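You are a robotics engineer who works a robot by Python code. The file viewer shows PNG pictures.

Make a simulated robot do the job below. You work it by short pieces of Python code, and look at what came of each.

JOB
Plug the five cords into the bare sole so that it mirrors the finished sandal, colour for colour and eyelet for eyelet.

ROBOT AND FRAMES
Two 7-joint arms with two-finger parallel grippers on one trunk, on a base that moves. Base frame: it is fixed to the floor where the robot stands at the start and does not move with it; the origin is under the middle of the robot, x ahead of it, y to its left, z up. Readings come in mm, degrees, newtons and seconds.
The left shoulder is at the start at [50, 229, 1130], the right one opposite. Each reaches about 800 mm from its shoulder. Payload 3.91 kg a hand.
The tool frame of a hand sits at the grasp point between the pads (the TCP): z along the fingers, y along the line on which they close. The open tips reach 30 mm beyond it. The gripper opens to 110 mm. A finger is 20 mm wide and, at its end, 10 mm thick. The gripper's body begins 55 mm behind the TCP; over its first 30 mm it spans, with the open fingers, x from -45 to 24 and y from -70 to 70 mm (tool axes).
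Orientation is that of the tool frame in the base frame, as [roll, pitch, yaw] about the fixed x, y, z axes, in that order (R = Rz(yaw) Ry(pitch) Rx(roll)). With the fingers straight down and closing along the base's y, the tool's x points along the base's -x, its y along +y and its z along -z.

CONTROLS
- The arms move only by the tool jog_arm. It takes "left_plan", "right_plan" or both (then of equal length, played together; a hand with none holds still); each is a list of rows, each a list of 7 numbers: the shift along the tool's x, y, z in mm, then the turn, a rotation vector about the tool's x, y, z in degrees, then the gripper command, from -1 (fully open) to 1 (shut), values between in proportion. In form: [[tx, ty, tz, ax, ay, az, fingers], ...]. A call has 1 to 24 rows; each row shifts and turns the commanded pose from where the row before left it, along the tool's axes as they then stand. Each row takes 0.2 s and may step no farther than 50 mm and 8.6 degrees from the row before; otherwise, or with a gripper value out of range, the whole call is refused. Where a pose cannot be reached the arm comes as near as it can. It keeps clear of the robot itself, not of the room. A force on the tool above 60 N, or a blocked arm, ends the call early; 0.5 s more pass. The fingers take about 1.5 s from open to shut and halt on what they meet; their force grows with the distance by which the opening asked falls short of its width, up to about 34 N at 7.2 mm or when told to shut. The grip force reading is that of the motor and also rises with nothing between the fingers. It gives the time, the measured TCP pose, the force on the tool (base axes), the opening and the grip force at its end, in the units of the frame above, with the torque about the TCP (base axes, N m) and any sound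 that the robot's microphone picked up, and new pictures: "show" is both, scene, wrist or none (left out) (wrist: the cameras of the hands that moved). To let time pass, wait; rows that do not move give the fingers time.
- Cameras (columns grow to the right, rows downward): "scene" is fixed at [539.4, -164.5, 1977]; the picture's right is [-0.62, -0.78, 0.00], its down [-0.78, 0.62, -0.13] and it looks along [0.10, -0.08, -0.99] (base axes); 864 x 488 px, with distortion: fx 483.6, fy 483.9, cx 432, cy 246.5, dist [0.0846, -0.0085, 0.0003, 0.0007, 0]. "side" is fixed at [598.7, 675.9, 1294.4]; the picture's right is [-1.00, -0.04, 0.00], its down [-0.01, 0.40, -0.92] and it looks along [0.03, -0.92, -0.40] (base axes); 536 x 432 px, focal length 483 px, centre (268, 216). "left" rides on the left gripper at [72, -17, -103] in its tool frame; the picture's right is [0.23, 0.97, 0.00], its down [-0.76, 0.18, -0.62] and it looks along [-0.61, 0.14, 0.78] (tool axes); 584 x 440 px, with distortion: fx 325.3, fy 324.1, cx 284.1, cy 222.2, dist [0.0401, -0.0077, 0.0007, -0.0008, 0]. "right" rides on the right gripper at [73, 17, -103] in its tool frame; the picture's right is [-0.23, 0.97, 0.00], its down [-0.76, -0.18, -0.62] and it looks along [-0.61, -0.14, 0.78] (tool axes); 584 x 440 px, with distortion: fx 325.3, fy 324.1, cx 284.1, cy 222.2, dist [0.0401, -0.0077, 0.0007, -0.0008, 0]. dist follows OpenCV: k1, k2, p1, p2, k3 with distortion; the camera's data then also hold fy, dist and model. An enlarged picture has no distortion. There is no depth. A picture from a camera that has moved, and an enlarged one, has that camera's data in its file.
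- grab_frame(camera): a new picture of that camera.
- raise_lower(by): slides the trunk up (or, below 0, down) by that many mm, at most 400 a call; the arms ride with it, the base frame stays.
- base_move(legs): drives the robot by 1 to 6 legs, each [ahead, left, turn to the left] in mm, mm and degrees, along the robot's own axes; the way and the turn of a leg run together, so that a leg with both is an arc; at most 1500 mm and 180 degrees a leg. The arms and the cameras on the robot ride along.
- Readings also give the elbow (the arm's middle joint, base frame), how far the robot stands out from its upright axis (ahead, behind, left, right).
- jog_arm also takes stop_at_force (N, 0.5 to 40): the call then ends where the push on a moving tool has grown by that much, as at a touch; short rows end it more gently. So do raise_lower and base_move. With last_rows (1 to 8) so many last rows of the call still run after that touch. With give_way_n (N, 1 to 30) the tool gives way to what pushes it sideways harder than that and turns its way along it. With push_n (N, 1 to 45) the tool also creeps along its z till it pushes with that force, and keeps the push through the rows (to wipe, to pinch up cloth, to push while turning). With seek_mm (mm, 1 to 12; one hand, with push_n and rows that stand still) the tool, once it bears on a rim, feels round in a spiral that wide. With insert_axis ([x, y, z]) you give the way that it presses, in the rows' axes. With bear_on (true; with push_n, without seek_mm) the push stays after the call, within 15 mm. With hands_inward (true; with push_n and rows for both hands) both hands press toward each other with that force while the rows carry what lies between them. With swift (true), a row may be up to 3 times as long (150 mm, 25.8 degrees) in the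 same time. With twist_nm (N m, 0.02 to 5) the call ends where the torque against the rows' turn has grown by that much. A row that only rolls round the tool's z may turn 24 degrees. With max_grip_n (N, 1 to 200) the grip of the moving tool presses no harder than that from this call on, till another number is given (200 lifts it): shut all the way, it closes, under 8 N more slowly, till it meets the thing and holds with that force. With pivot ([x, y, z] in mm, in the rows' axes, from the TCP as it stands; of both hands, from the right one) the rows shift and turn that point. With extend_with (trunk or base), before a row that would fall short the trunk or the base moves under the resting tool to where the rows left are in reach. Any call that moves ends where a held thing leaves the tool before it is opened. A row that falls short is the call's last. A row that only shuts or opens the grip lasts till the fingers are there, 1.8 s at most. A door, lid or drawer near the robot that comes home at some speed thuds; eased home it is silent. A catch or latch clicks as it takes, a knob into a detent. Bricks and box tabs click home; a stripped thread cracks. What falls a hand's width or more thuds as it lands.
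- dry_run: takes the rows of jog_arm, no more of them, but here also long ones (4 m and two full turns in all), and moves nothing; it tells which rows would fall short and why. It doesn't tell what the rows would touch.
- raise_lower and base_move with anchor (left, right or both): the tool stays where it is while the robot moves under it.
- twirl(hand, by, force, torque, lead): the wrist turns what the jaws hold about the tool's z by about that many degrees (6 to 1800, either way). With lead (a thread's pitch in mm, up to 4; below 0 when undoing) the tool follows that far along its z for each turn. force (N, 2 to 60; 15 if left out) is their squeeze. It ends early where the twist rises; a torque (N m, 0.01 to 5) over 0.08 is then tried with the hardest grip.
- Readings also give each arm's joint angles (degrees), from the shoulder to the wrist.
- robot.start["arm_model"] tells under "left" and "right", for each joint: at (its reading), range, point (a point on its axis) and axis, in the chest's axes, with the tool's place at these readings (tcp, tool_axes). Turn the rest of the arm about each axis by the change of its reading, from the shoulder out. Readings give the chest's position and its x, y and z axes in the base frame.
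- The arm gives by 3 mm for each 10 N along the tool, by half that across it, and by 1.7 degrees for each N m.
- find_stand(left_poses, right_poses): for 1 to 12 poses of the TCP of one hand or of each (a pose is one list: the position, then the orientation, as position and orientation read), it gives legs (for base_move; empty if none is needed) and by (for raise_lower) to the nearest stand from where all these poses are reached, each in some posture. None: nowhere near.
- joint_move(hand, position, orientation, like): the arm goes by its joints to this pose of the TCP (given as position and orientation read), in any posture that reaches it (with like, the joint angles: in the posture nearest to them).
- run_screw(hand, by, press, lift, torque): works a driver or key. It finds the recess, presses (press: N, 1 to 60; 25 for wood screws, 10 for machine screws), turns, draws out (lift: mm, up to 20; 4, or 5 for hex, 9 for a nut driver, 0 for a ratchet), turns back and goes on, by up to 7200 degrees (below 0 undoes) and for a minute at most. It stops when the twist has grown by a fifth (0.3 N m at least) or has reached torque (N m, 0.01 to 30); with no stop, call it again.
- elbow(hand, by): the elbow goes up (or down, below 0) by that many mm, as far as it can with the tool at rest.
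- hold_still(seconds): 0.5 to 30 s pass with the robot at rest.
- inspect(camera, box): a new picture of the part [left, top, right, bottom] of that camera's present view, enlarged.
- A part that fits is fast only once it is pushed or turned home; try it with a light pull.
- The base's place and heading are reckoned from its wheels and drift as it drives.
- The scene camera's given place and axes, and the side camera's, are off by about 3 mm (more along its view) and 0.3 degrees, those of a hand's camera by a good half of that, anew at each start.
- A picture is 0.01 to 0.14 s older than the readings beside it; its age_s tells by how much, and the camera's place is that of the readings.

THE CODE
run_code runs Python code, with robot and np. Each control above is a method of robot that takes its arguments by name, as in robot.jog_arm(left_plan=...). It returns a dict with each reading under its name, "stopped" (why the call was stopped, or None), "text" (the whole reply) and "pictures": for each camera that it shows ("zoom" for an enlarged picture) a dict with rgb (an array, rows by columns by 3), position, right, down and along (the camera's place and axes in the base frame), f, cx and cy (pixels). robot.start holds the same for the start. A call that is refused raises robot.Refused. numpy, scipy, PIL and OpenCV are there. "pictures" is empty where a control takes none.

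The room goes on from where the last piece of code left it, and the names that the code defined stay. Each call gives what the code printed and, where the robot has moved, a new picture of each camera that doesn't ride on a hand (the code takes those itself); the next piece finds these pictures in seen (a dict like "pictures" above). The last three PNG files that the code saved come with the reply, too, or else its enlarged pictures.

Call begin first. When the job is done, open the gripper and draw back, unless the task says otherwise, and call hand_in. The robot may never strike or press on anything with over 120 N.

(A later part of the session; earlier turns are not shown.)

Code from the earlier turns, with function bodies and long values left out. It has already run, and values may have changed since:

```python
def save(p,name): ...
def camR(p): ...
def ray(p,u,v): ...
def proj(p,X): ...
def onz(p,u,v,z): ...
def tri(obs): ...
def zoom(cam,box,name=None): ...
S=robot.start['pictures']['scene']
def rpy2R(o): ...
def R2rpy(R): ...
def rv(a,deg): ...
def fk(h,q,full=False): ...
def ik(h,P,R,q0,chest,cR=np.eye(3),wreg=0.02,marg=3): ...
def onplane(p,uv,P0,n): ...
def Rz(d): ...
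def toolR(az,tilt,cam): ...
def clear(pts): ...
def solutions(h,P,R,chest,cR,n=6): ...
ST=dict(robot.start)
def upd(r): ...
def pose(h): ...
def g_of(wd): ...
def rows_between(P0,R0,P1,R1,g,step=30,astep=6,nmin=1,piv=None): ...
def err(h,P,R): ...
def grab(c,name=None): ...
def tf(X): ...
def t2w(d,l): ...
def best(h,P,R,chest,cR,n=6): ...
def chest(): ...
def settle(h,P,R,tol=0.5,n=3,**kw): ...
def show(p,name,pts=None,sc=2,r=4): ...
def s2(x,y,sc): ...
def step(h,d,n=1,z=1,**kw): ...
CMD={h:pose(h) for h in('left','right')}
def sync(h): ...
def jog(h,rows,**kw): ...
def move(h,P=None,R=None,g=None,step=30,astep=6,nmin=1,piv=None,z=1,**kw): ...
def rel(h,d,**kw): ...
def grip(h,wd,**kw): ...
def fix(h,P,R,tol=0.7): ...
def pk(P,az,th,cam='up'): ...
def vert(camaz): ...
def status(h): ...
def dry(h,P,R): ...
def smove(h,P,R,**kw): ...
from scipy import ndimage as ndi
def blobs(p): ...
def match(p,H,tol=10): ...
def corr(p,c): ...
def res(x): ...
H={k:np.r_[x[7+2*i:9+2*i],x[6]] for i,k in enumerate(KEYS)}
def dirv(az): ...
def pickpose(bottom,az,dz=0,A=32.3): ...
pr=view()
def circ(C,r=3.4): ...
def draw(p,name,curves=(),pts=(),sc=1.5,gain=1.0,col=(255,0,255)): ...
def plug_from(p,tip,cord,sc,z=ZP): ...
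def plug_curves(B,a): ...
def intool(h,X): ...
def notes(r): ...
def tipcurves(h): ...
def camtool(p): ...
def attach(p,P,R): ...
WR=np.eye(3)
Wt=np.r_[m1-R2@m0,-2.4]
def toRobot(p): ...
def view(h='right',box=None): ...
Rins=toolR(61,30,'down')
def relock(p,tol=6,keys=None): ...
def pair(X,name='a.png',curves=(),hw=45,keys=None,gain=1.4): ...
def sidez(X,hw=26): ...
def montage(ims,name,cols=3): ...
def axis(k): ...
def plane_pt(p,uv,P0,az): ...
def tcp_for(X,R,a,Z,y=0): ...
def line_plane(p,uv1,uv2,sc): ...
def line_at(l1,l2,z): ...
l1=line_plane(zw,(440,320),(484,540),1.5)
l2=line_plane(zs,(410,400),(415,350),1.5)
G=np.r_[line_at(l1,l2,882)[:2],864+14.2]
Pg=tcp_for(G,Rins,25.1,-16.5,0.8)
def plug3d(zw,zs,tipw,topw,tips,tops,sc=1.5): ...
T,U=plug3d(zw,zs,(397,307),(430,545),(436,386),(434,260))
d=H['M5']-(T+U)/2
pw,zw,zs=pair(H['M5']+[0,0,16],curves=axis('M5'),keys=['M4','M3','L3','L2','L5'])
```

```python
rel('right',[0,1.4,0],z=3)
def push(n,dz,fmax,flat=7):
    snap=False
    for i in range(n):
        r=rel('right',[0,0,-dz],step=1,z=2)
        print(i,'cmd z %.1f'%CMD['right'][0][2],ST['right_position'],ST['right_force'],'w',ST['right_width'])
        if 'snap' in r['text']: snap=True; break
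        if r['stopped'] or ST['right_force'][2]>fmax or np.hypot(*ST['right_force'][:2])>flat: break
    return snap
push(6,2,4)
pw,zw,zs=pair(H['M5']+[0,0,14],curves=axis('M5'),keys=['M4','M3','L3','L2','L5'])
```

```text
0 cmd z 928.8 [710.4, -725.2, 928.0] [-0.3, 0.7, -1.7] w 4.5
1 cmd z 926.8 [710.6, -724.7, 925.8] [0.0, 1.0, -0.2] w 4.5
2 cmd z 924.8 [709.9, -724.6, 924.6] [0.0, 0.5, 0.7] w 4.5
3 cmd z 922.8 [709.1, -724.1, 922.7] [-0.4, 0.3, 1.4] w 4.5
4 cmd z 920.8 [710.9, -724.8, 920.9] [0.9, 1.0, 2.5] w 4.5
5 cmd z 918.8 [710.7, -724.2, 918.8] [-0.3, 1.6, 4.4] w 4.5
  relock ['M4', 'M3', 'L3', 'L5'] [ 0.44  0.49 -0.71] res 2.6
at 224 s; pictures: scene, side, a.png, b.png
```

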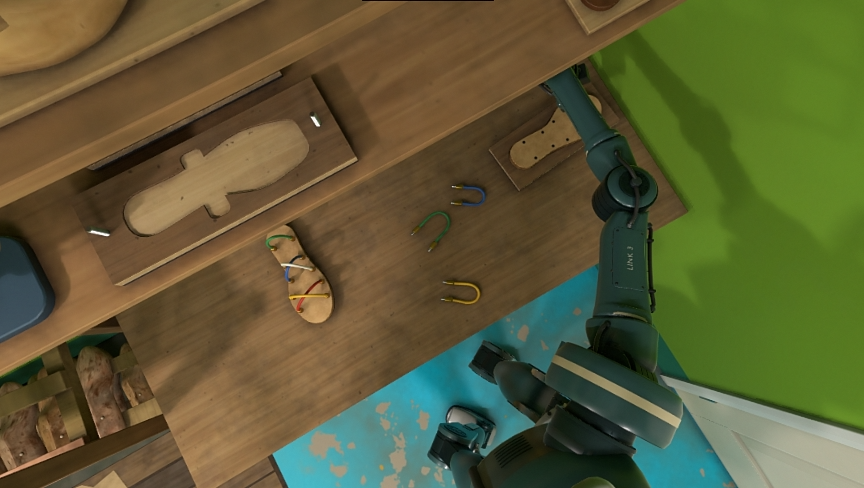

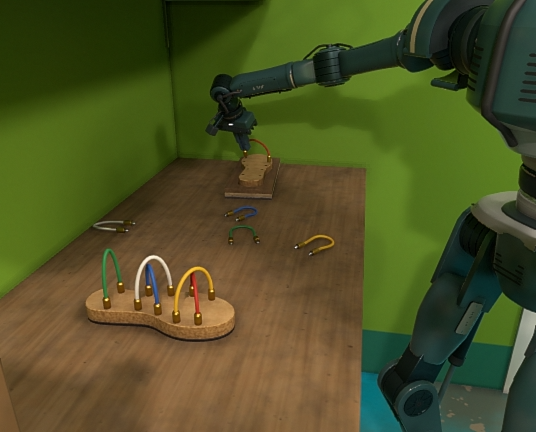

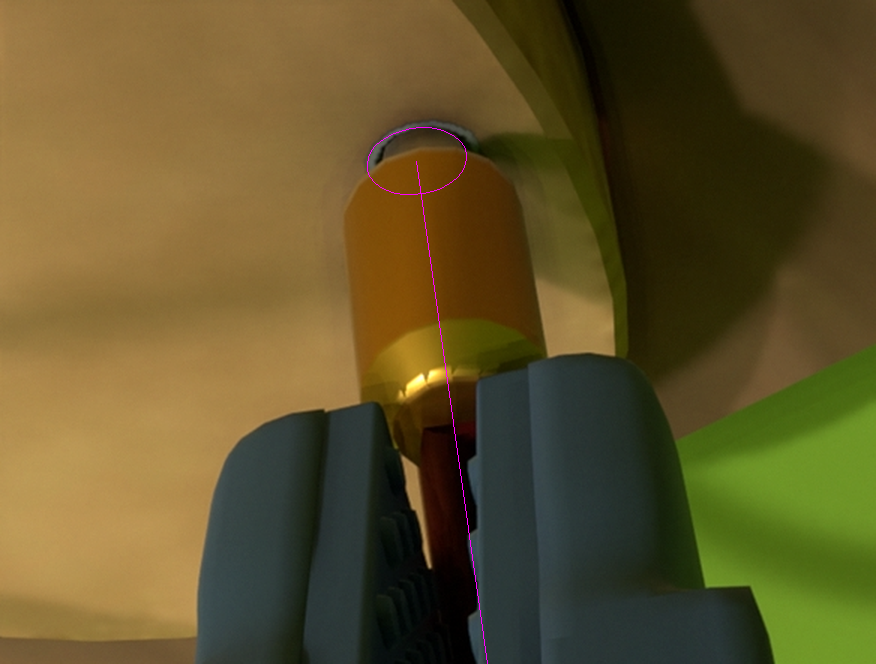

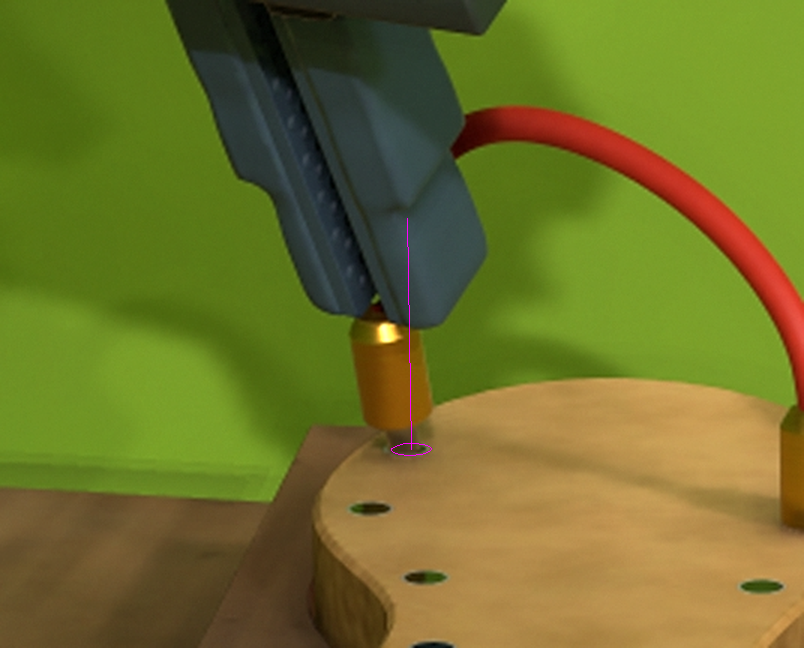

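```python
l1=line_plane(zw,(432,205),(453,385),1.5); l2=line_plane(zs,(398,415),(385,335),1.5)
print(line_at(l1,l2,864)-H['M5'],line_at(l1,l2,890)-H['M5'])
rel('right',-8*dirv(61)+[0,0,1.5],step=1.5,z=3); status('right')
pw,zw,zs=pair(H['M5']+[0,0,14],curves=axis('M5'),keys=['M4','M3','L3','L2','L5'])
```

```text
[1.25 0.57 0.01] [ 4.3   5.57 26.01]
right P [ 707.4 -732.2  918.8] o [179.6, 30.0, 61.0] F [0.0, 0.7, 2.5] w 4.5 gf 33.5 
    q [39.6, 71.2, -43.3, 36.8, -126.5, 84.5, -73.1] elb(t) [  94.  258. 1153.] t 226.3
  relock ['M4', 'M3', 'L3', 'L5'] [-0.21  0.59  0.39] res 2.8
at 226 s; pictures: scene, side, a.png, b.png
```

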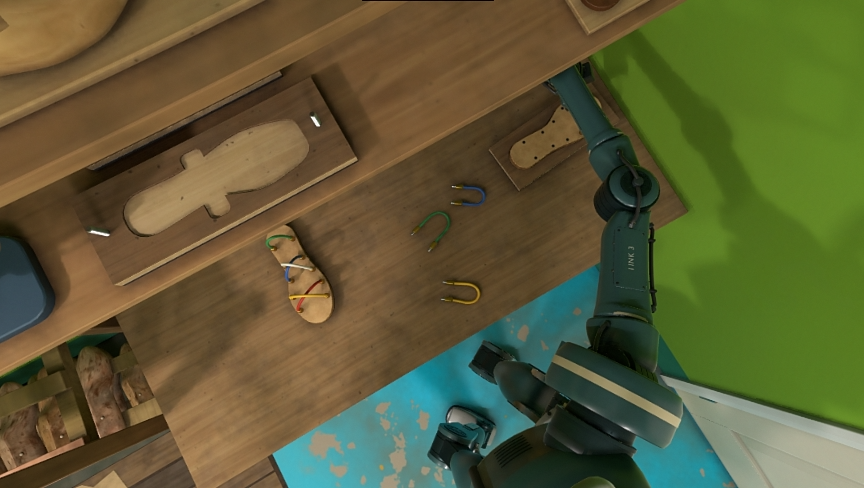

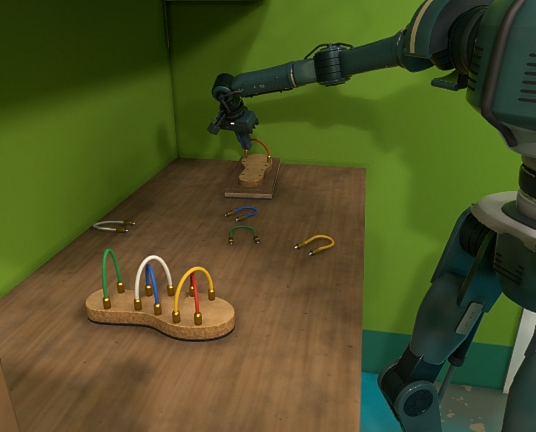

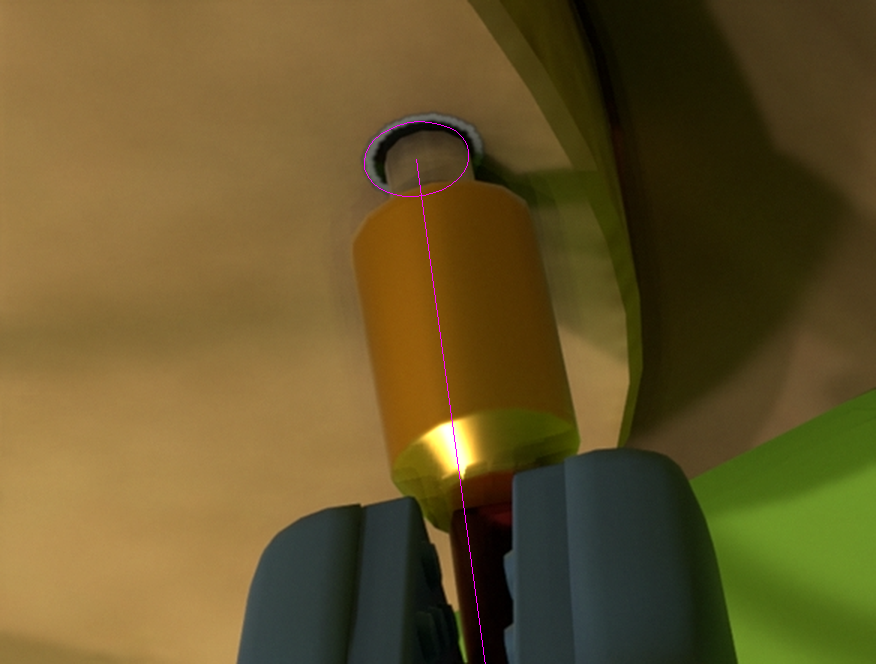

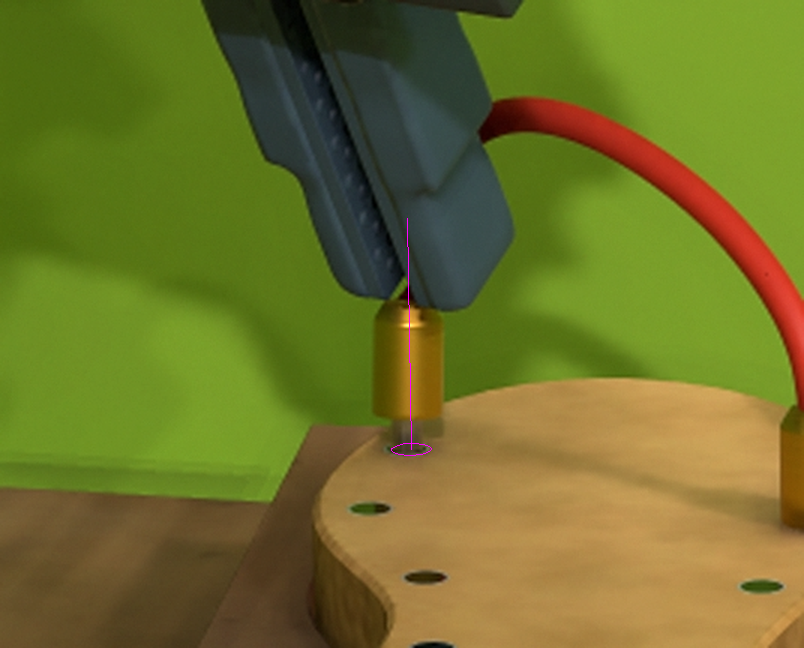

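```python
rel('right',[-0.2,1.5,0],z=2)
snap=push(4,1.5,7,flat=4)
pw,zw,zs=pair(H['M5']+[0,0,14],curves=axis('M5'),keys=['M4','M3','L3','L2','L5'])
```

```text
0 cmd z 918.8 [707.4, -730.5, 919.7] [-0.3, -0.7, 2.9] w 4.5
1 cmd z 917.3 [706.8, -731.4, 918.9] [-0.3, 1.1, 3.5] w 4.5
2 cmd z 915.8 [705.7, -730.0, 918.1] [-0.4, 1.1, 7.5] w 4.5
  relock ['M4', 'M3', 'L3', 'L5'] [-0.41  0.39  0.73] res 2.5
at 230 s; pictures: scene, side, a.png, b.png
```

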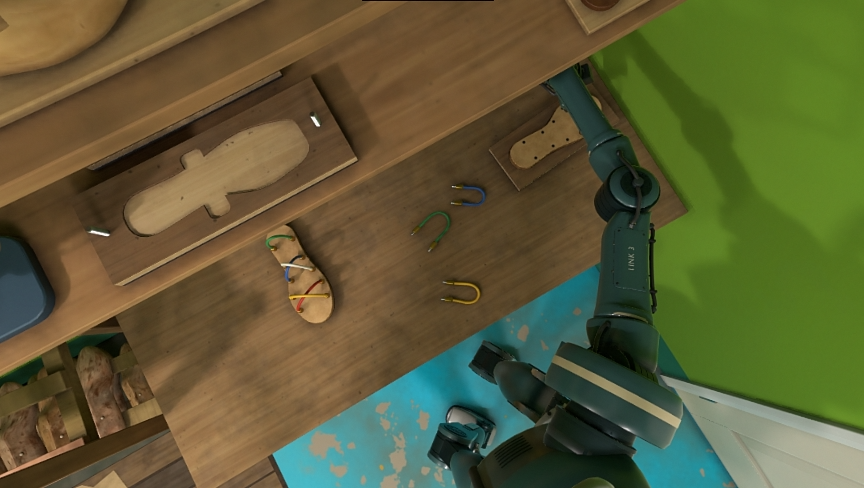

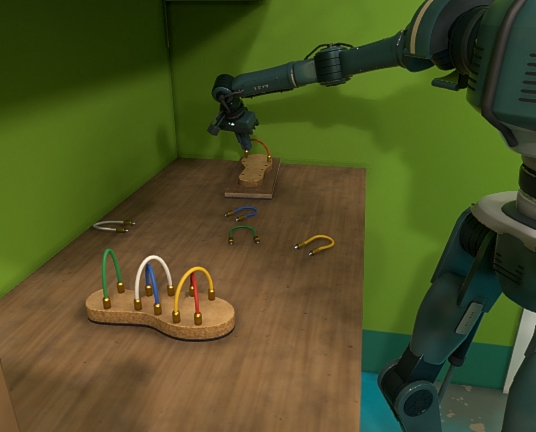

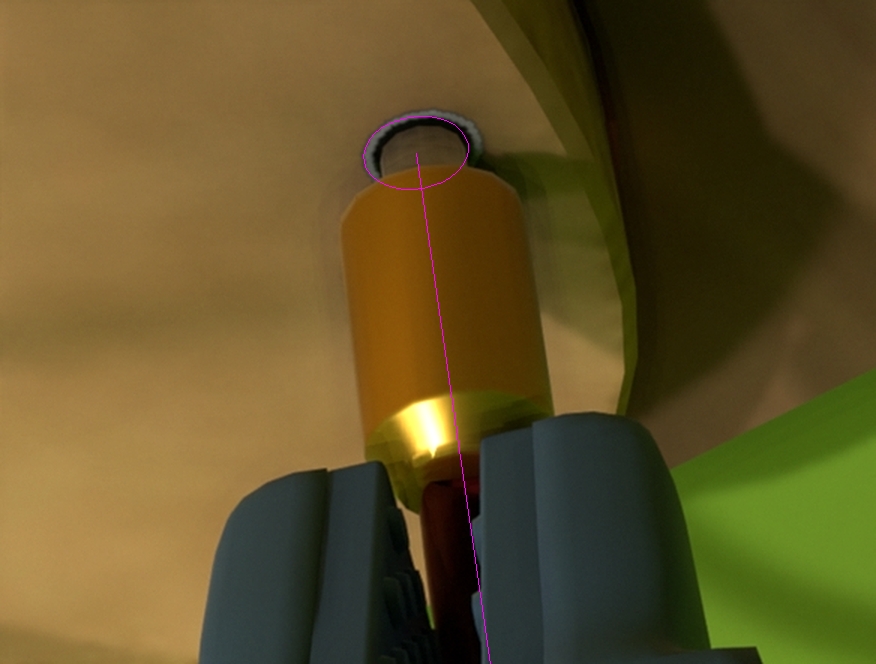

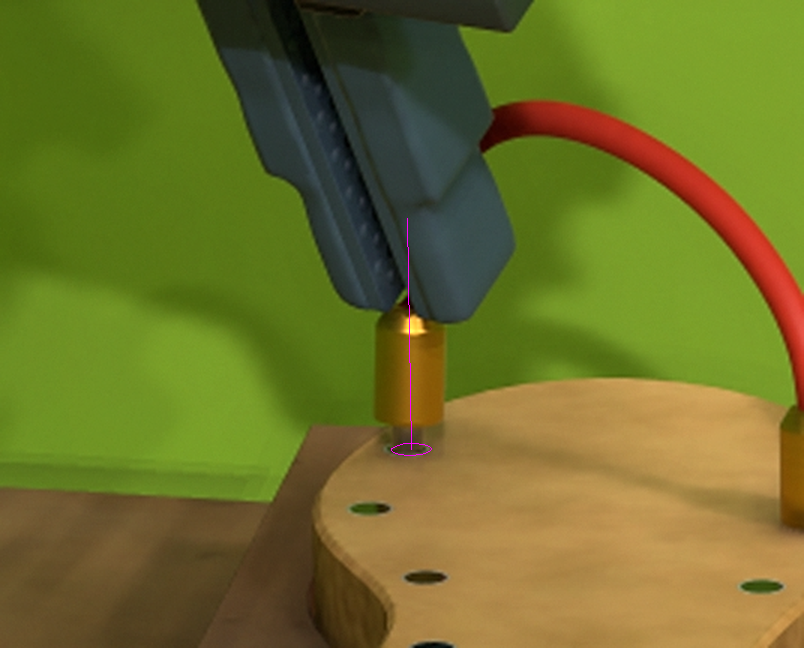

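```python
snap=push(8,1.5,18,flat=5)
if snap: push(2,1.5,14)
pw,zw,zs=pair(H['M5']+[0,0,14],curves=axis('M5'),keys=['M4','M3','L3','L2','L5'])
```

```text
0 cmd z 914.3 [705.8, -729.3, 918.5] [-0.3, 0.2, 8.9] w 4.5
1 cmd z 912.8 [707.8, -728.9, 918.1] [-1.3, 0.9, 9.5] w 4.5
2 cmd z 911.3 [707.2, -730.3, 917.3] [0.2, 1.1, 12.2] w 4.5
  >> heard: snap
3 cmd z 909.8 [707.0, -730.4, 913.6] [0.6, 1.1, 11.1] w 4.5
0 cmd z 908.3 [707.4, -729.2, 912.4] [0.6, 0.9, 9.8] w 4.5
1 cmd z 906.8 [707.4, -729.2, 912.4] [1.6, 1.9, 11.5] w 4.5
  relock ['M4', 'M3', 'L3', 'L5'] [ 0.35  0.29 -0.4 ] res 2.1
at 236 s; pictures: scene, side, a.png, b.png
```

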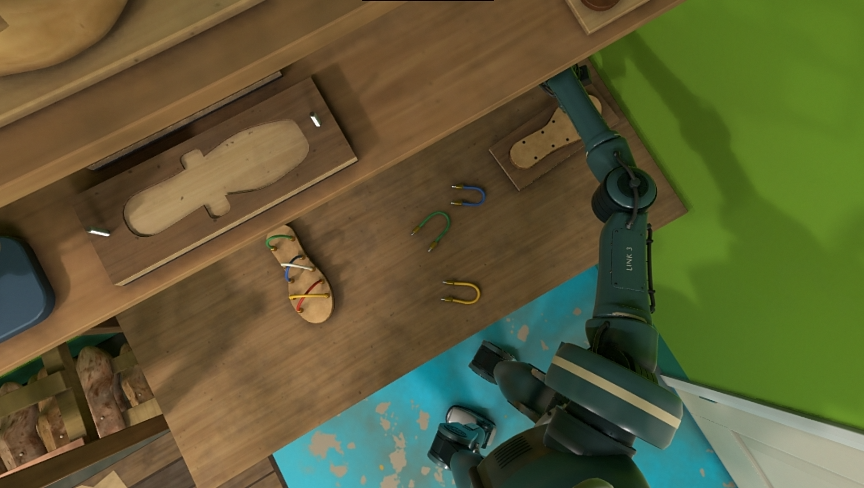

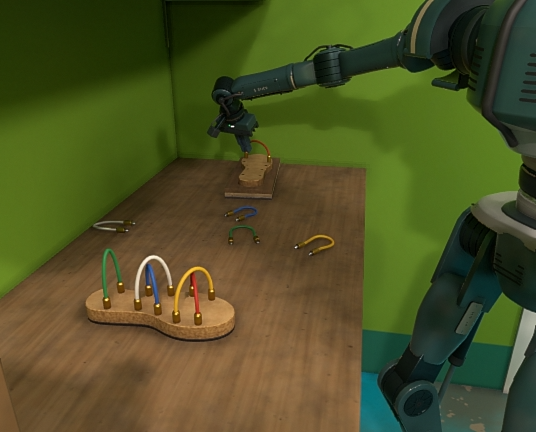

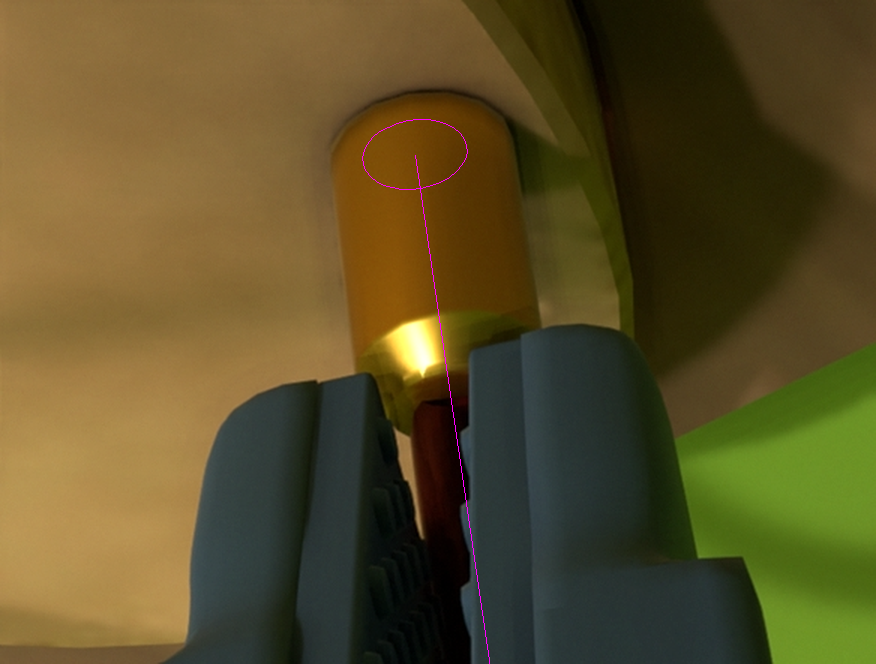

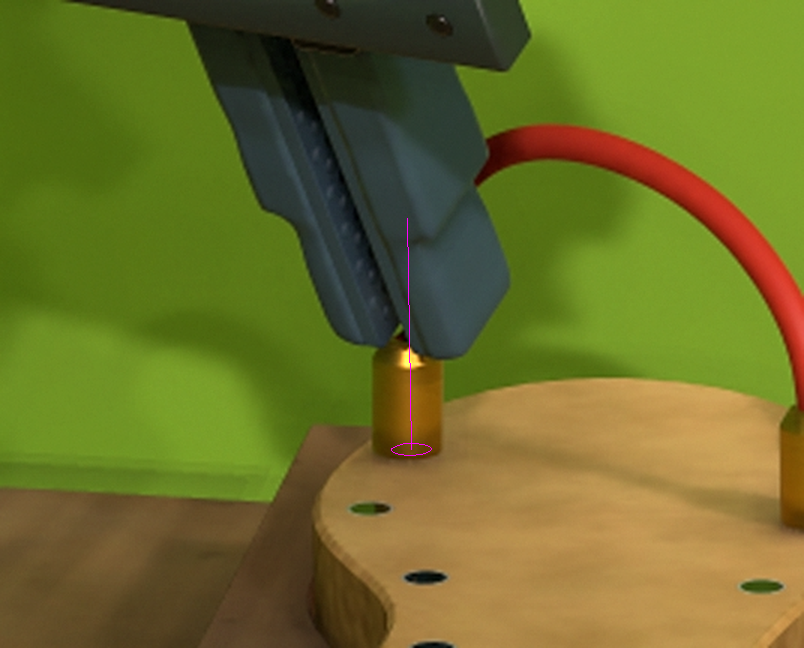

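```python
move('right',[*CMD['right'][0][:2],914],step=2,z=1)
grip('right',16)
rel('right',22*dirv(61)+[0,0,4],step=5,z=0)
rel('right',[-30,40,45],step=12,z=2); status('right')
pw=relock(view(),keys=['M4','M3','L3','L2','L5','M2']); draw(pw,'a.png',[],sc=1.5,gain=1.4)
smove('right',[600,-480,990],toolR(240,10,'up'),g=g_of(30)); status('right')
ps=sidez(H['L4']+[35,-20,25],28); draw(ps,'b.png',sc=1.5,gain=1.3)
pt=view('scene',[530,80,620,150]); draw(pt,'c.png',sc=1.2,gain=1.3)
```

```text
right P [ 686.8 -671.4  961.5] o [179.5, 29.9, 60.9] F [0.3, 0.3, -0.3] w 16.3 gf 0.0 
    q [29.7, 84.1, -42.9, 66.1, -114.8, 92.2, -55.8] elb(t) [  67.  222. 1200.] t 240.7
  relock ['M4', 'M3', 'L3', 'L2', 'L5'] [ 1.12  0.35 -0.73] res 2.4
right P [ 599.  -480.4  989. ] o [-180.0, -9.9, 60.0] F [-0.2, -0.6, 1.4] w 30.2 gf 0.2 
    q [33.1, 116.6, -63.5, 116.0, -72.1, 48.7, -39.4] elb(t) [ -29.  186. 1339.] t 242.8
at 243 s; pictures: scene, side, a.png, b.png, c.png
```

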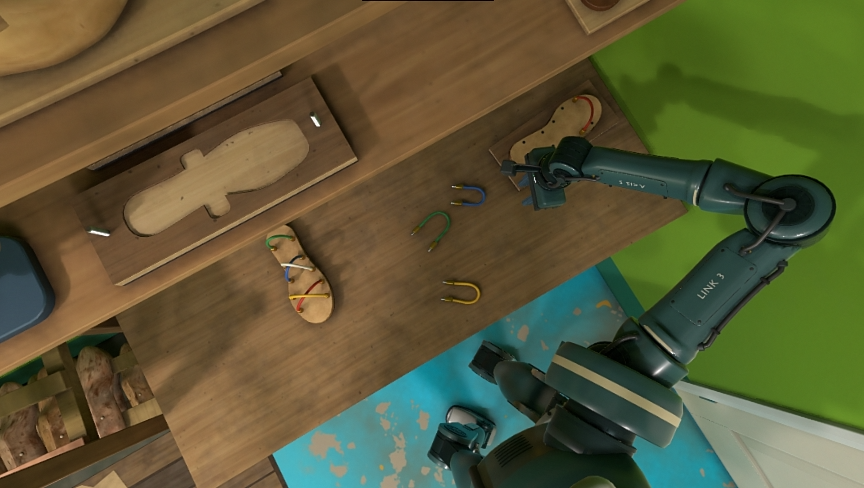

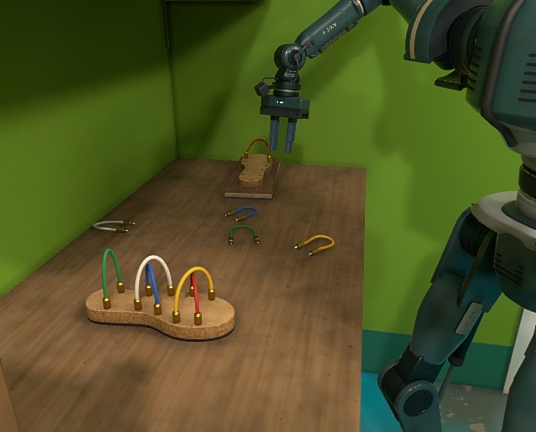

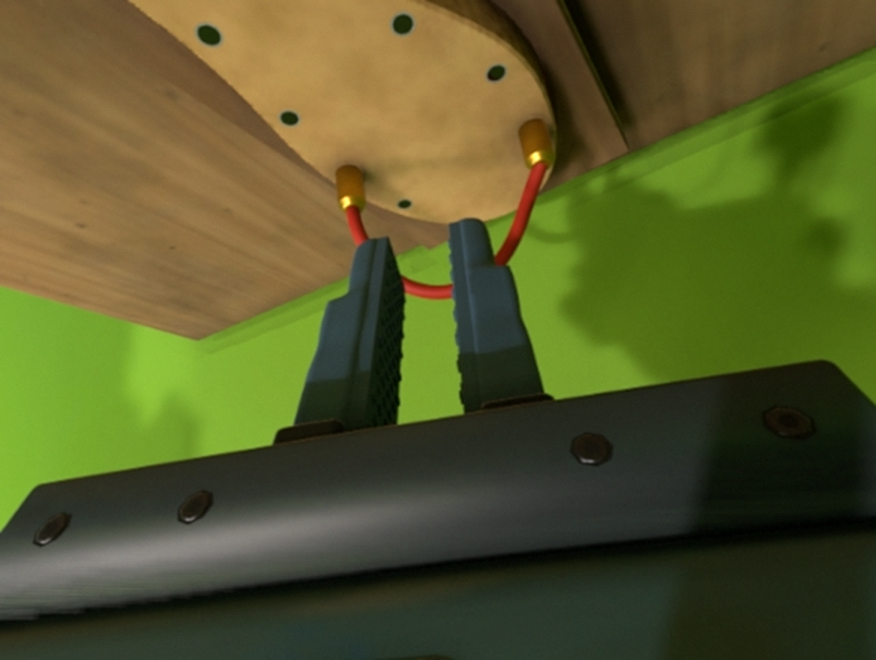

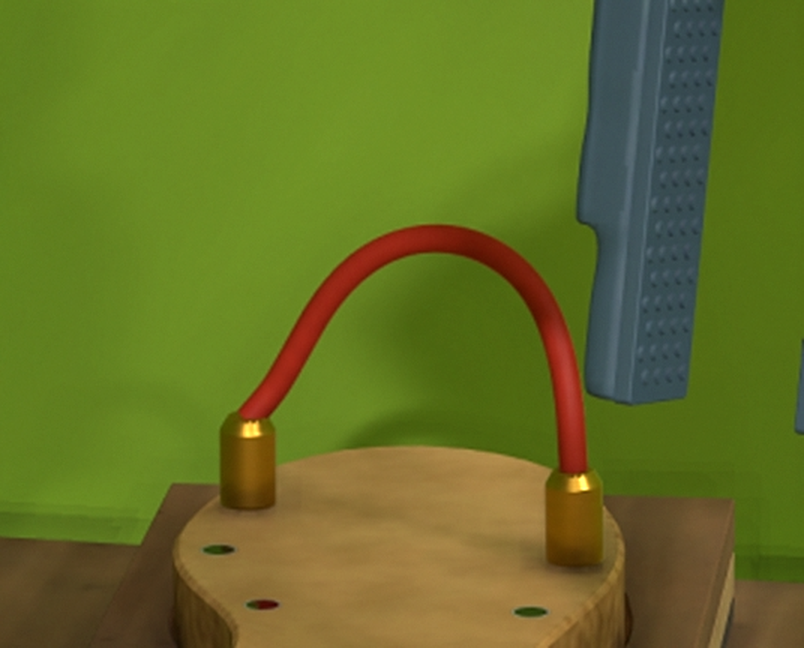

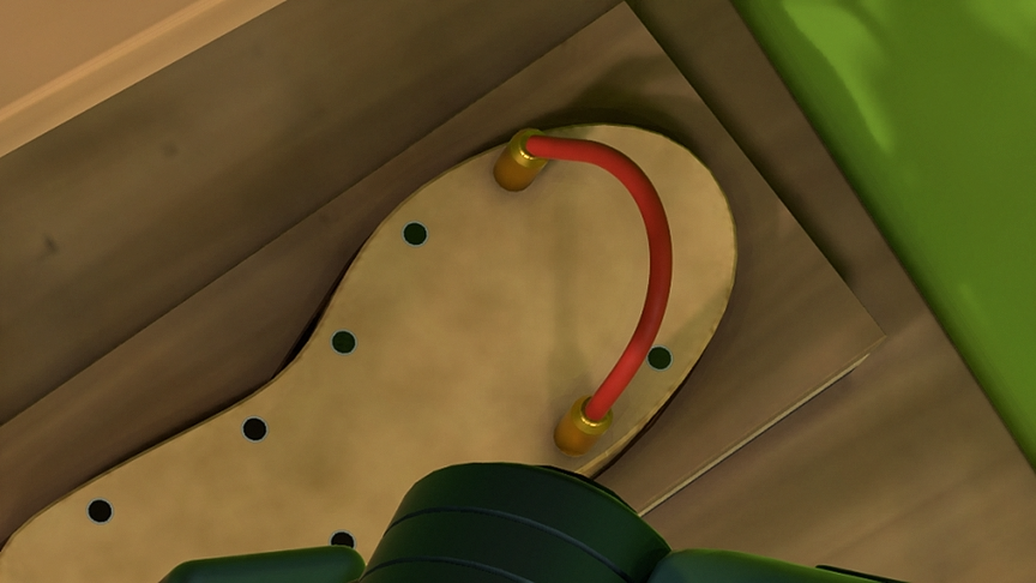

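```python
for uv_s,uv_t in [((571,430),(612,385)),((560,335),(645,325)),((510,262),(662,260)),((437,238),(648,200)),((350,278),(612,160)),((290,370),(570,148))]:
    print(tri([(ps,*s2(*uv_s,1.5)),(pt,*s2(*uv_t,1.2))]))
Y=WR@np.array([533.3,-209.3,828])+Wt; print(Y)
P,R=pickpose(Y+10*dirv(46),46,45)
ch,cR=chest()
q,e=ik('right',P,R,np.array(ST['right_joint angles']),ch,cR); print(q,e)
for a in best('right',P,R,ch,cR,10)[:5]: print(round(a[0]),a[2].round(),tf(a[3]).round())
print(dry('right',P,R))
```

```text
(array([ 636.53, -706.62,  890.12]), [0.35, 0.35])
(array([ 640.5 , -716.12,  907.68]), [1.85, 1.85])
(array([ 650.55, -725.31,  920.48]), [1.36, 1.36])
(array([ 665.58, -731.97,  923.67]), [1.08, 1.08])
(array([ 682.83, -737.51,  913.46]), [0.1, 0.1])
(array([ 695.87, -742.12,  892.34]), [0.18, 0.18])
[ 529.75 -211.41  825.6 ]
[  9.74  81.   -79.4  134.43 -55.74 -43.19 -71.47] 0.024874736996057717
10 [ 13.  81. -83. 134. 124.  44. 109.] [  48.  212. 1166.]
10 [  37.   81. -109.  134.  -57.  -47.  -68.] [  64.  223. 1172.]
10 [-47.  10.  13. 134.  53. -37. 136.] [-275.  297. 1010.]
10 [-16.  79. -51. 134. -54. -39. -76.] [  24.  200. 1155.]
10 [ -44.   -2.   18.  134. -123.   47.  -55.] [-301.  354.  995.]
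True
at 243 s; pictures: scene, side
```

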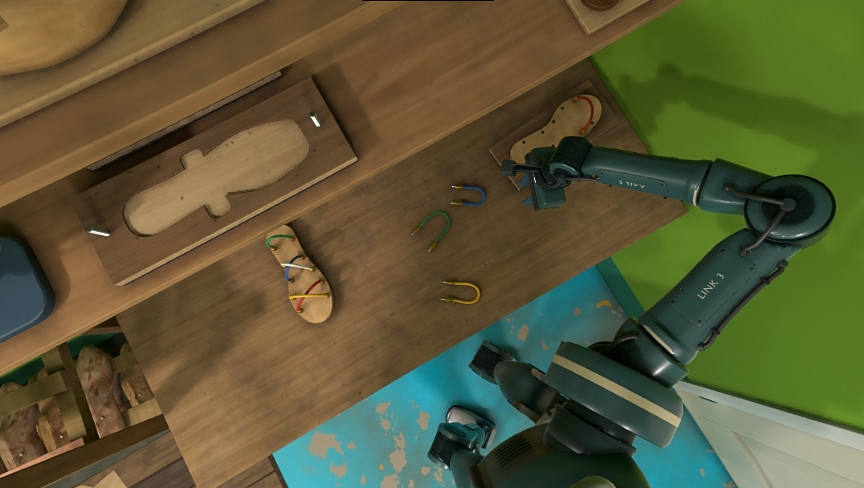

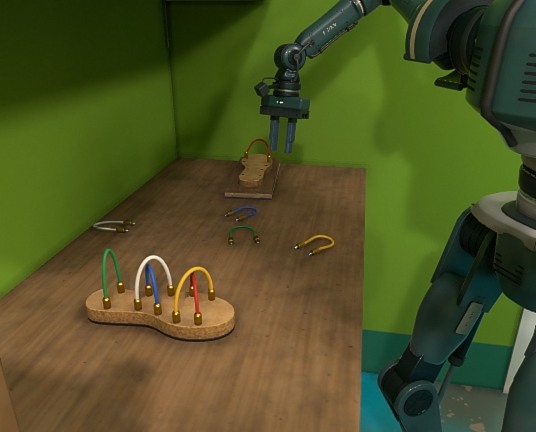

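```python
def colmask(p,c):
    im=p['rgb'].astype(float); r,g,b=im[...,0],im[...,1],im[...,2]
    if c=='red': m=(r>2.3*g)&(r>50)
    if c=='blue': m=(b>1.5*r)&(b>1.25*g)&(b>60)
    if c=='green': m=(g>1.7*r)&(b>0.28*g)&(g>50)
    return ndi.binary_opening(m,iterations=2)
def cord3d(pa,pb,ma,mb,c0,half=(60,60),zr=(868,955),st=1.5):
    da=ndi.distance_transform_edt(ma); db=ndi.distance_transform_edt(mb)
    g=np.stack(np.meshgrid(np.arange(c0[0]-half[0],c0[0]+half[0],st),np.arange(c0[1]-half[1],c0[1]+half[1],st),np.arange(*zr,st),indexing='ij'),-1).reshape(-1,3)
    def look(p,d):
        uv=np.round(proj(p,g)).astype(int); ok=(uv[:,0]>=0)&(uv[:,0]<d.shape[1])&(uv[:,1]>=0)&(uv[:,1]<d.shape[0]); o=np.zeros(len(g)); o[ok]=d[uv[ok,1],uv[ok,0]]; return o/d.max()
    s=np.minimum(look(pa,da),look(pb,db)); return g[s>0.6]
C=cord3d(ps,pt,colmask(ps,'red'),colmask(pt,'red'),(670,-720))
d_=dirv(-29.4); n_=dirv(60.6); s_=(C-H['L4'])@d_; o_=(C-H['L4'])@n_
for a in range(-5,85,6):
    m=(s_>=a)&(s_<a+6)
    if m.any(): print(a,C[m].mean(0),'off plane',o_[m].mean().round(1),o_[m].std().round(1))
print(tri([(ps,*s2(574,474,1.5)),(pt,*s2(597,412,1.2))]),tri([(ps,*s2(249,414,1.5)),(pt,*s2(531,146,1.2))]))
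```

```text
-5 [ 635.5  -699.75  892.5 ] off plane 0.8 0.8
1 [ 636.48 -705.95  892.98] off plane -4.1 1.8
7 [ 638.78 -711.72  902.32] off plane -8.0 1.5
13 [ 643.48 -717.27  915.05] off plane -10.5 1.1
19 [ 648.12 -721.68  919.53] off plane -12.1 1.0
25 [ 652.69 -724.96  922.23] off plane -12.7 0.9
31 [ 656.88 -727.88  923.12] off plane -13.2 0.8
37 [ 663.25 -730.5   923.69] off plane -12.3 0.8
43 [ 669.   -733.    922.83] off plane -11.7 0.8
49 [ 674.69 -734.62  920.69] off plane -10.3 0.8
55 [ 681.14 -736.07  916.11] off plane -8.4 1.2
61 [ 687.38 -737.65  909.21] off plane -6.7 1.3
67 [ 693.22 -739.11  899.57] off plane -5.1 1.2
73 [ 699.33 -740.33  889.26] off plane -3.2 1.8
79 [ 703.  -741.   884.5] off plane -2.0 0.0
(array([ 634.94, -702.27,  881.98]), [0.53, 0.53]) (array([ 704.46, -738.57,  883.77]), [0.14, 0.14])
at 243 s; pictures: none, as the robot has not moved
```

```python
Rn=toolR(151,10,'down'); apex=np.array([660,-729,923.])
Pn=apex+[0,0,-9]-30*Rn[:,2]
smove('right',[640,-620,1000],Rn,g=g_of(24)); smove('right',Pn+[0,0,35],Rn,step=15)
move('right',Pn,Rn,step=5,stop_at_force=3)
rel('right',(8.5+26)*n_,step=4,z=2); status('right')
pw=view(); draw(pw,'a.png',sc=1.5,gain=1.4)
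rel('right',-20*n_,step=4,z=1); rel('right',[0,0,45],step=10,z=0)
smove('right',[580,-480,1000],toolR(240,10,'up'),g=g_of(30))
def redshape(c='red',k0='L4',k1='M5'):
    ps=sidez((H[k0]+H[k1])/2+[0,0,25],28); uv=proj(toRobot(S),(H[k0]+H[k1])/2+[0,0,25]); pt=view('scene',[uv[0]-45,uv[1]-30,uv[0]+45,uv[1]+30])
    C=cord3d(ps,pt,colmask(ps,c),colmask(pt,c),(H[k0]+H[k1])[:2]/2)
    d_=(H[k1]-H[k0])/np.linalg.norm(H[k1]-H[k0]); n_=np.cross([0,0,1],d_); s_=(C-H[k0])@d_; o_=(C-H[k0])@n_
    for a in range(-5,85,10):
        m=(s_>=a)&(s_<a+10)
        if m.any(): print(a,C[m].mean(0),'off plane',o_[m].mean().round(1))
    return ps,pt
ps,pt=redshape(); draw(pt,'b.png',sc=1,gain=1.3)
```

```text
right P [ 673.6 -697.4  942.4] o [180.0, 10.1, 150.8] F [0.1, 0.1, 0.4] w 24.2 gf 0.1 
    q [39.2, 101.4, -74.7, 70.1, -70.8, 51.6, -161.7] elb(t) [  17.  187. 1264.] t 252.8
-5 [ 636.16 -703.11  892.14] off plane -1.8
5 [ 639.53 -709.31  903.28] off plane -5.5
15 [ 648.29 -716.73  919.36] off plane -7.7
25 [ 656.55 -721.97  923.92] off plane -8.2
35 [ 665.92 -726.91  924.37] off plane -7.9
45 [ 675.32 -729.92  922.35] off plane -5.9
55 [ 684.69 -733.03  915.  ] off plane -4.0
65 [ 694.35 -736.87  900.3 ] off plane -2.6
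75 [ 701.05 -739.47  887.75] off plane -1.6
at 259 s; pictures: scene, side, a.png, b.png
```

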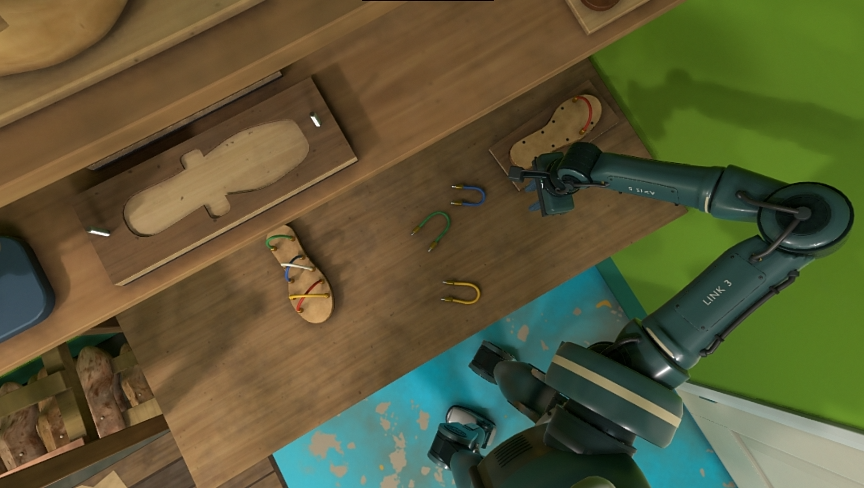

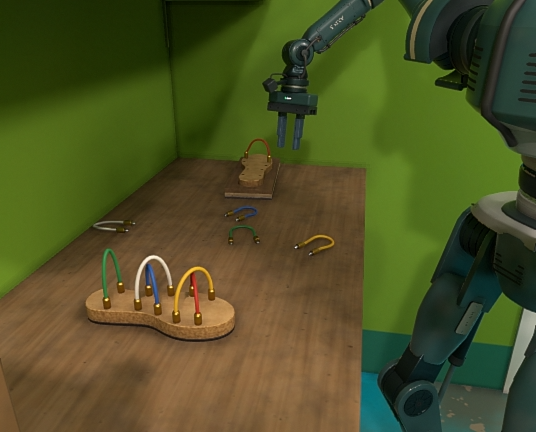

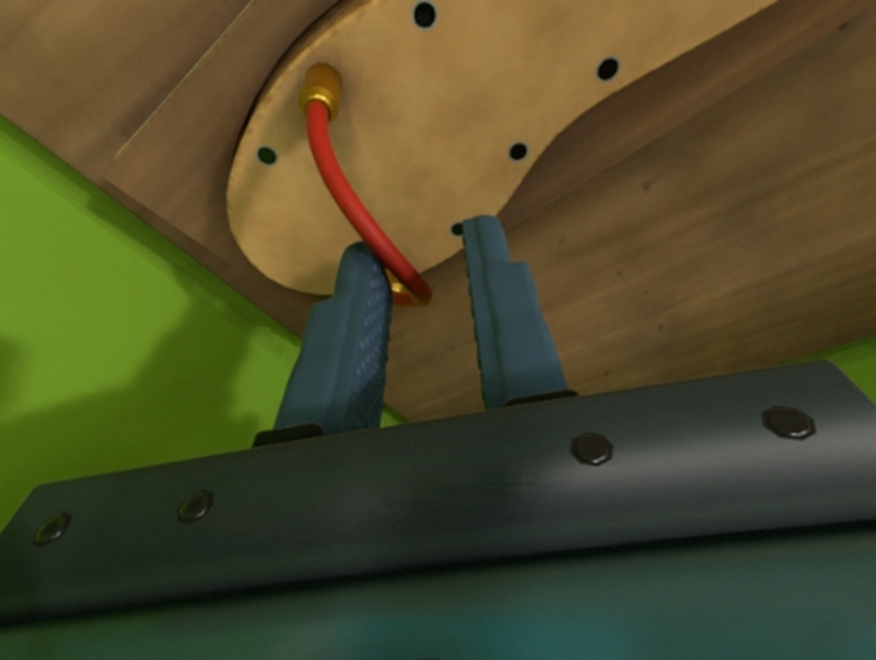

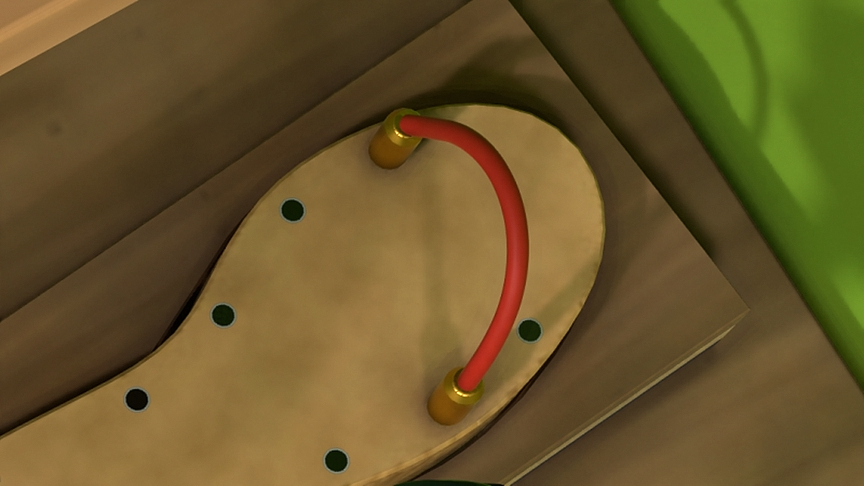

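```python
P,R=pickpose(Y+10*dirv(46),46,45)
smove('right',[560,-330,970],toolR(230,25,'up'),g=g_of(30)); status('right')
smove('right',P,R,z=2); status('right')
pr=view(); show(pr,'a.png')
```

```text
right P [ 561.9 -330.6  970.7] o [179.8, -25.2, 50.3] F [-0.7, 0.5, 0.6] w 30.8 gf 0.1 
    q [27.6, 109.7, -61.2, 139.0, -112.8, 31.7, 18.7] elb(t) [   1.  189. 1313.] t 261.2
dry: right hand would fall short: row 6, 8, 9, 10, 11, 12 (row 6: joint 4, 5 at its end (1 is at the shoulder); short by 7.0 mm and 2.0 degrees; another posture of the arm reaches the last pose; with extend_with the robot looks for a place from which the rows are in reach)
Traceback (most recent call last):
  File "code64", line 3, in <module>
    smove('right',P,R,z=2); status('right')
    ~~~~~^^^^^^^^^^^^^^^^^
  File "code32", line 10, in smove
    if not dry(h,P,R): raise RuntimeError('not in reach')
                       ^^^^^^^^^^^^^^^^^^^^^^^^^^^^^^^^^^
RuntimeError: not in reach
at 261 s; pictures: scene, side
```

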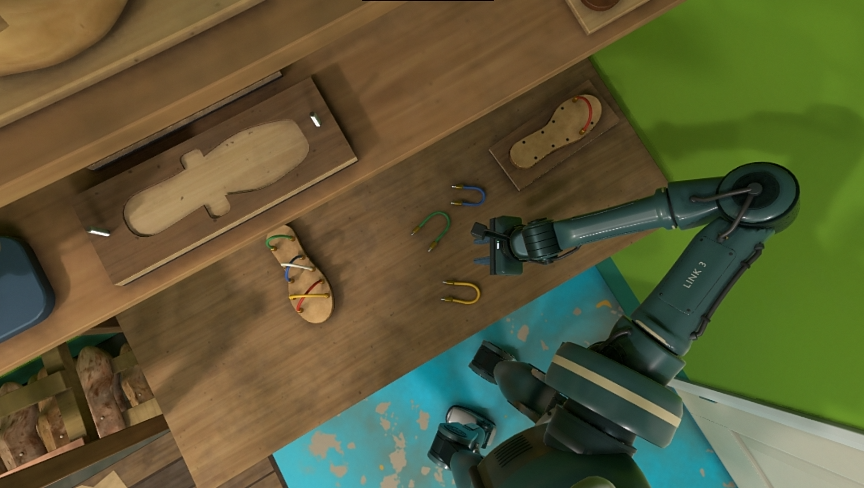

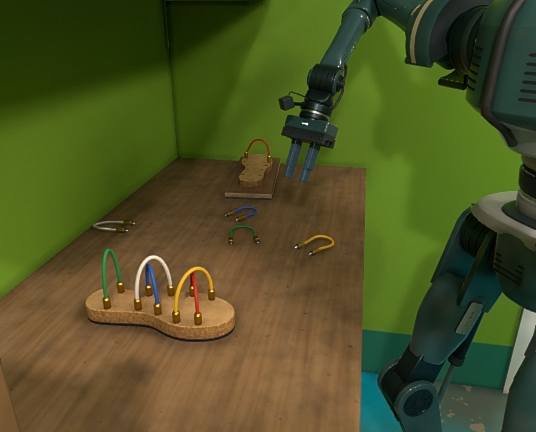

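```python
def jpath(h,q1,n=9):
    ch,cR=chest(); q0=np.array(ST[h+'_joint angles'])
    for s in np.linspace(0,1,n):
        Pp,Rr,pts=fk(h,q0+(np.array(q1)-q0)*s,True); print('  ',(cR@Pp+ch).round(),(cR@Rr[:,2]).round(2),'wrist',tf(cR@pts[5]+ch).round(),'elb',tf(cR@pts[3]+ch).round())
def jmove(h,P,R,q):
    r=upd(robot.joint_move(hand=h,position=[float(v) for v in P],orientation=R2rpy(R).tolist(),like=[float(v) for v in q])); notes(r); CMD[h]=(np.array(P,float),R); print('  err',*err(h,P,R)); return r
P2=P+[15,15,15]
ch,cR=chest(); q,e=ik('right',P2,R,np.array([10,90,-75,134,-56,-43,-60.]),ch,cR); print(q,e); jpath('right',q)
```

```text
[ 12.53  80.73 -76.55 136.25 -47.11 -41.67 -77.38] 0.007380435551092135
   [ 562. -329.  969.] [ 0.28  0.32 -0.9 ] wrist [ 101.  417. 1141.] elb [   1.  191. 1312.]
   [ 541. -288.  961.] [ 0.2   0.51 -0.84] wrist [  94.  422. 1120.] elb [  13.  192. 1296.]
   [ 527. -253.  960.] [ 0.16  0.66 -0.74] wrist [  86.  428. 1100.] elb [  23.  194. 1278.]
   [ 520. -225.  962.] [ 0.17  0.76 -0.62] wrist [  76.  433. 1080.] elb [  32.  197. 1260.]
   [ 520. -207.  963.] [ 0.23  0.82 -0.52] wrist [  64.  439. 1061.] elb [  38.  199. 1241.]
   [ 524. -197.  959.] [ 0.32  0.84 -0.44] wrist [  50.  444. 1043.] elb [  43.  203. 1222.]
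   [ 530. -195.  948.] [ 0.43  0.8  -0.41] wrist [  34.  450. 1027.] elb [  47.  206. 1203.]
   [ 533. -201.  929.] [ 0.53  0.73 -0.43] wrist [  17.  455. 1012.] elb [  48.  210. 1183.]
   [ 529. -212.  904.] [ 0.6   0.62 -0.5 ] wrist [ -2. 461. 999.] elb [  48.  214. 1163.]
at 261 s; pictures: none, as the robot has not moved
```

```python
jmove('right',P2,R,q); status('right')
smove('right',P+[0,0,-15],R,step=10,z=2); status('right')
pr=view(); show(pr,'a.png')
```

```text
err [-1.66 -0.05 -0.56] [-0.11  0.03  0.11]
right P [ 527.6 -212.5  903.1] o [179.9, -59.9, 46.2] F [0.3, 1.0, -0.6] w 30.8 gf 0.0 
    q [12.5, 80.4, -76.6, 136.1, -47.0, -41.7, -77.7] elb(t) [  50.  213. 1164.] t 263.7
right P [ 512.2 -228.1  873.4] o [180.0, -60.1, 46.1] F [-0.5, -0.5, -0.8] w 30.8 gf 0.0 
    q [8.1, 78.8, -78.5, 131.6, -57.5, -42.7, -70.6] elb(t) [  43.  215. 1152.] t 264.9
at 265 s; pictures: scene, side, a.png
```

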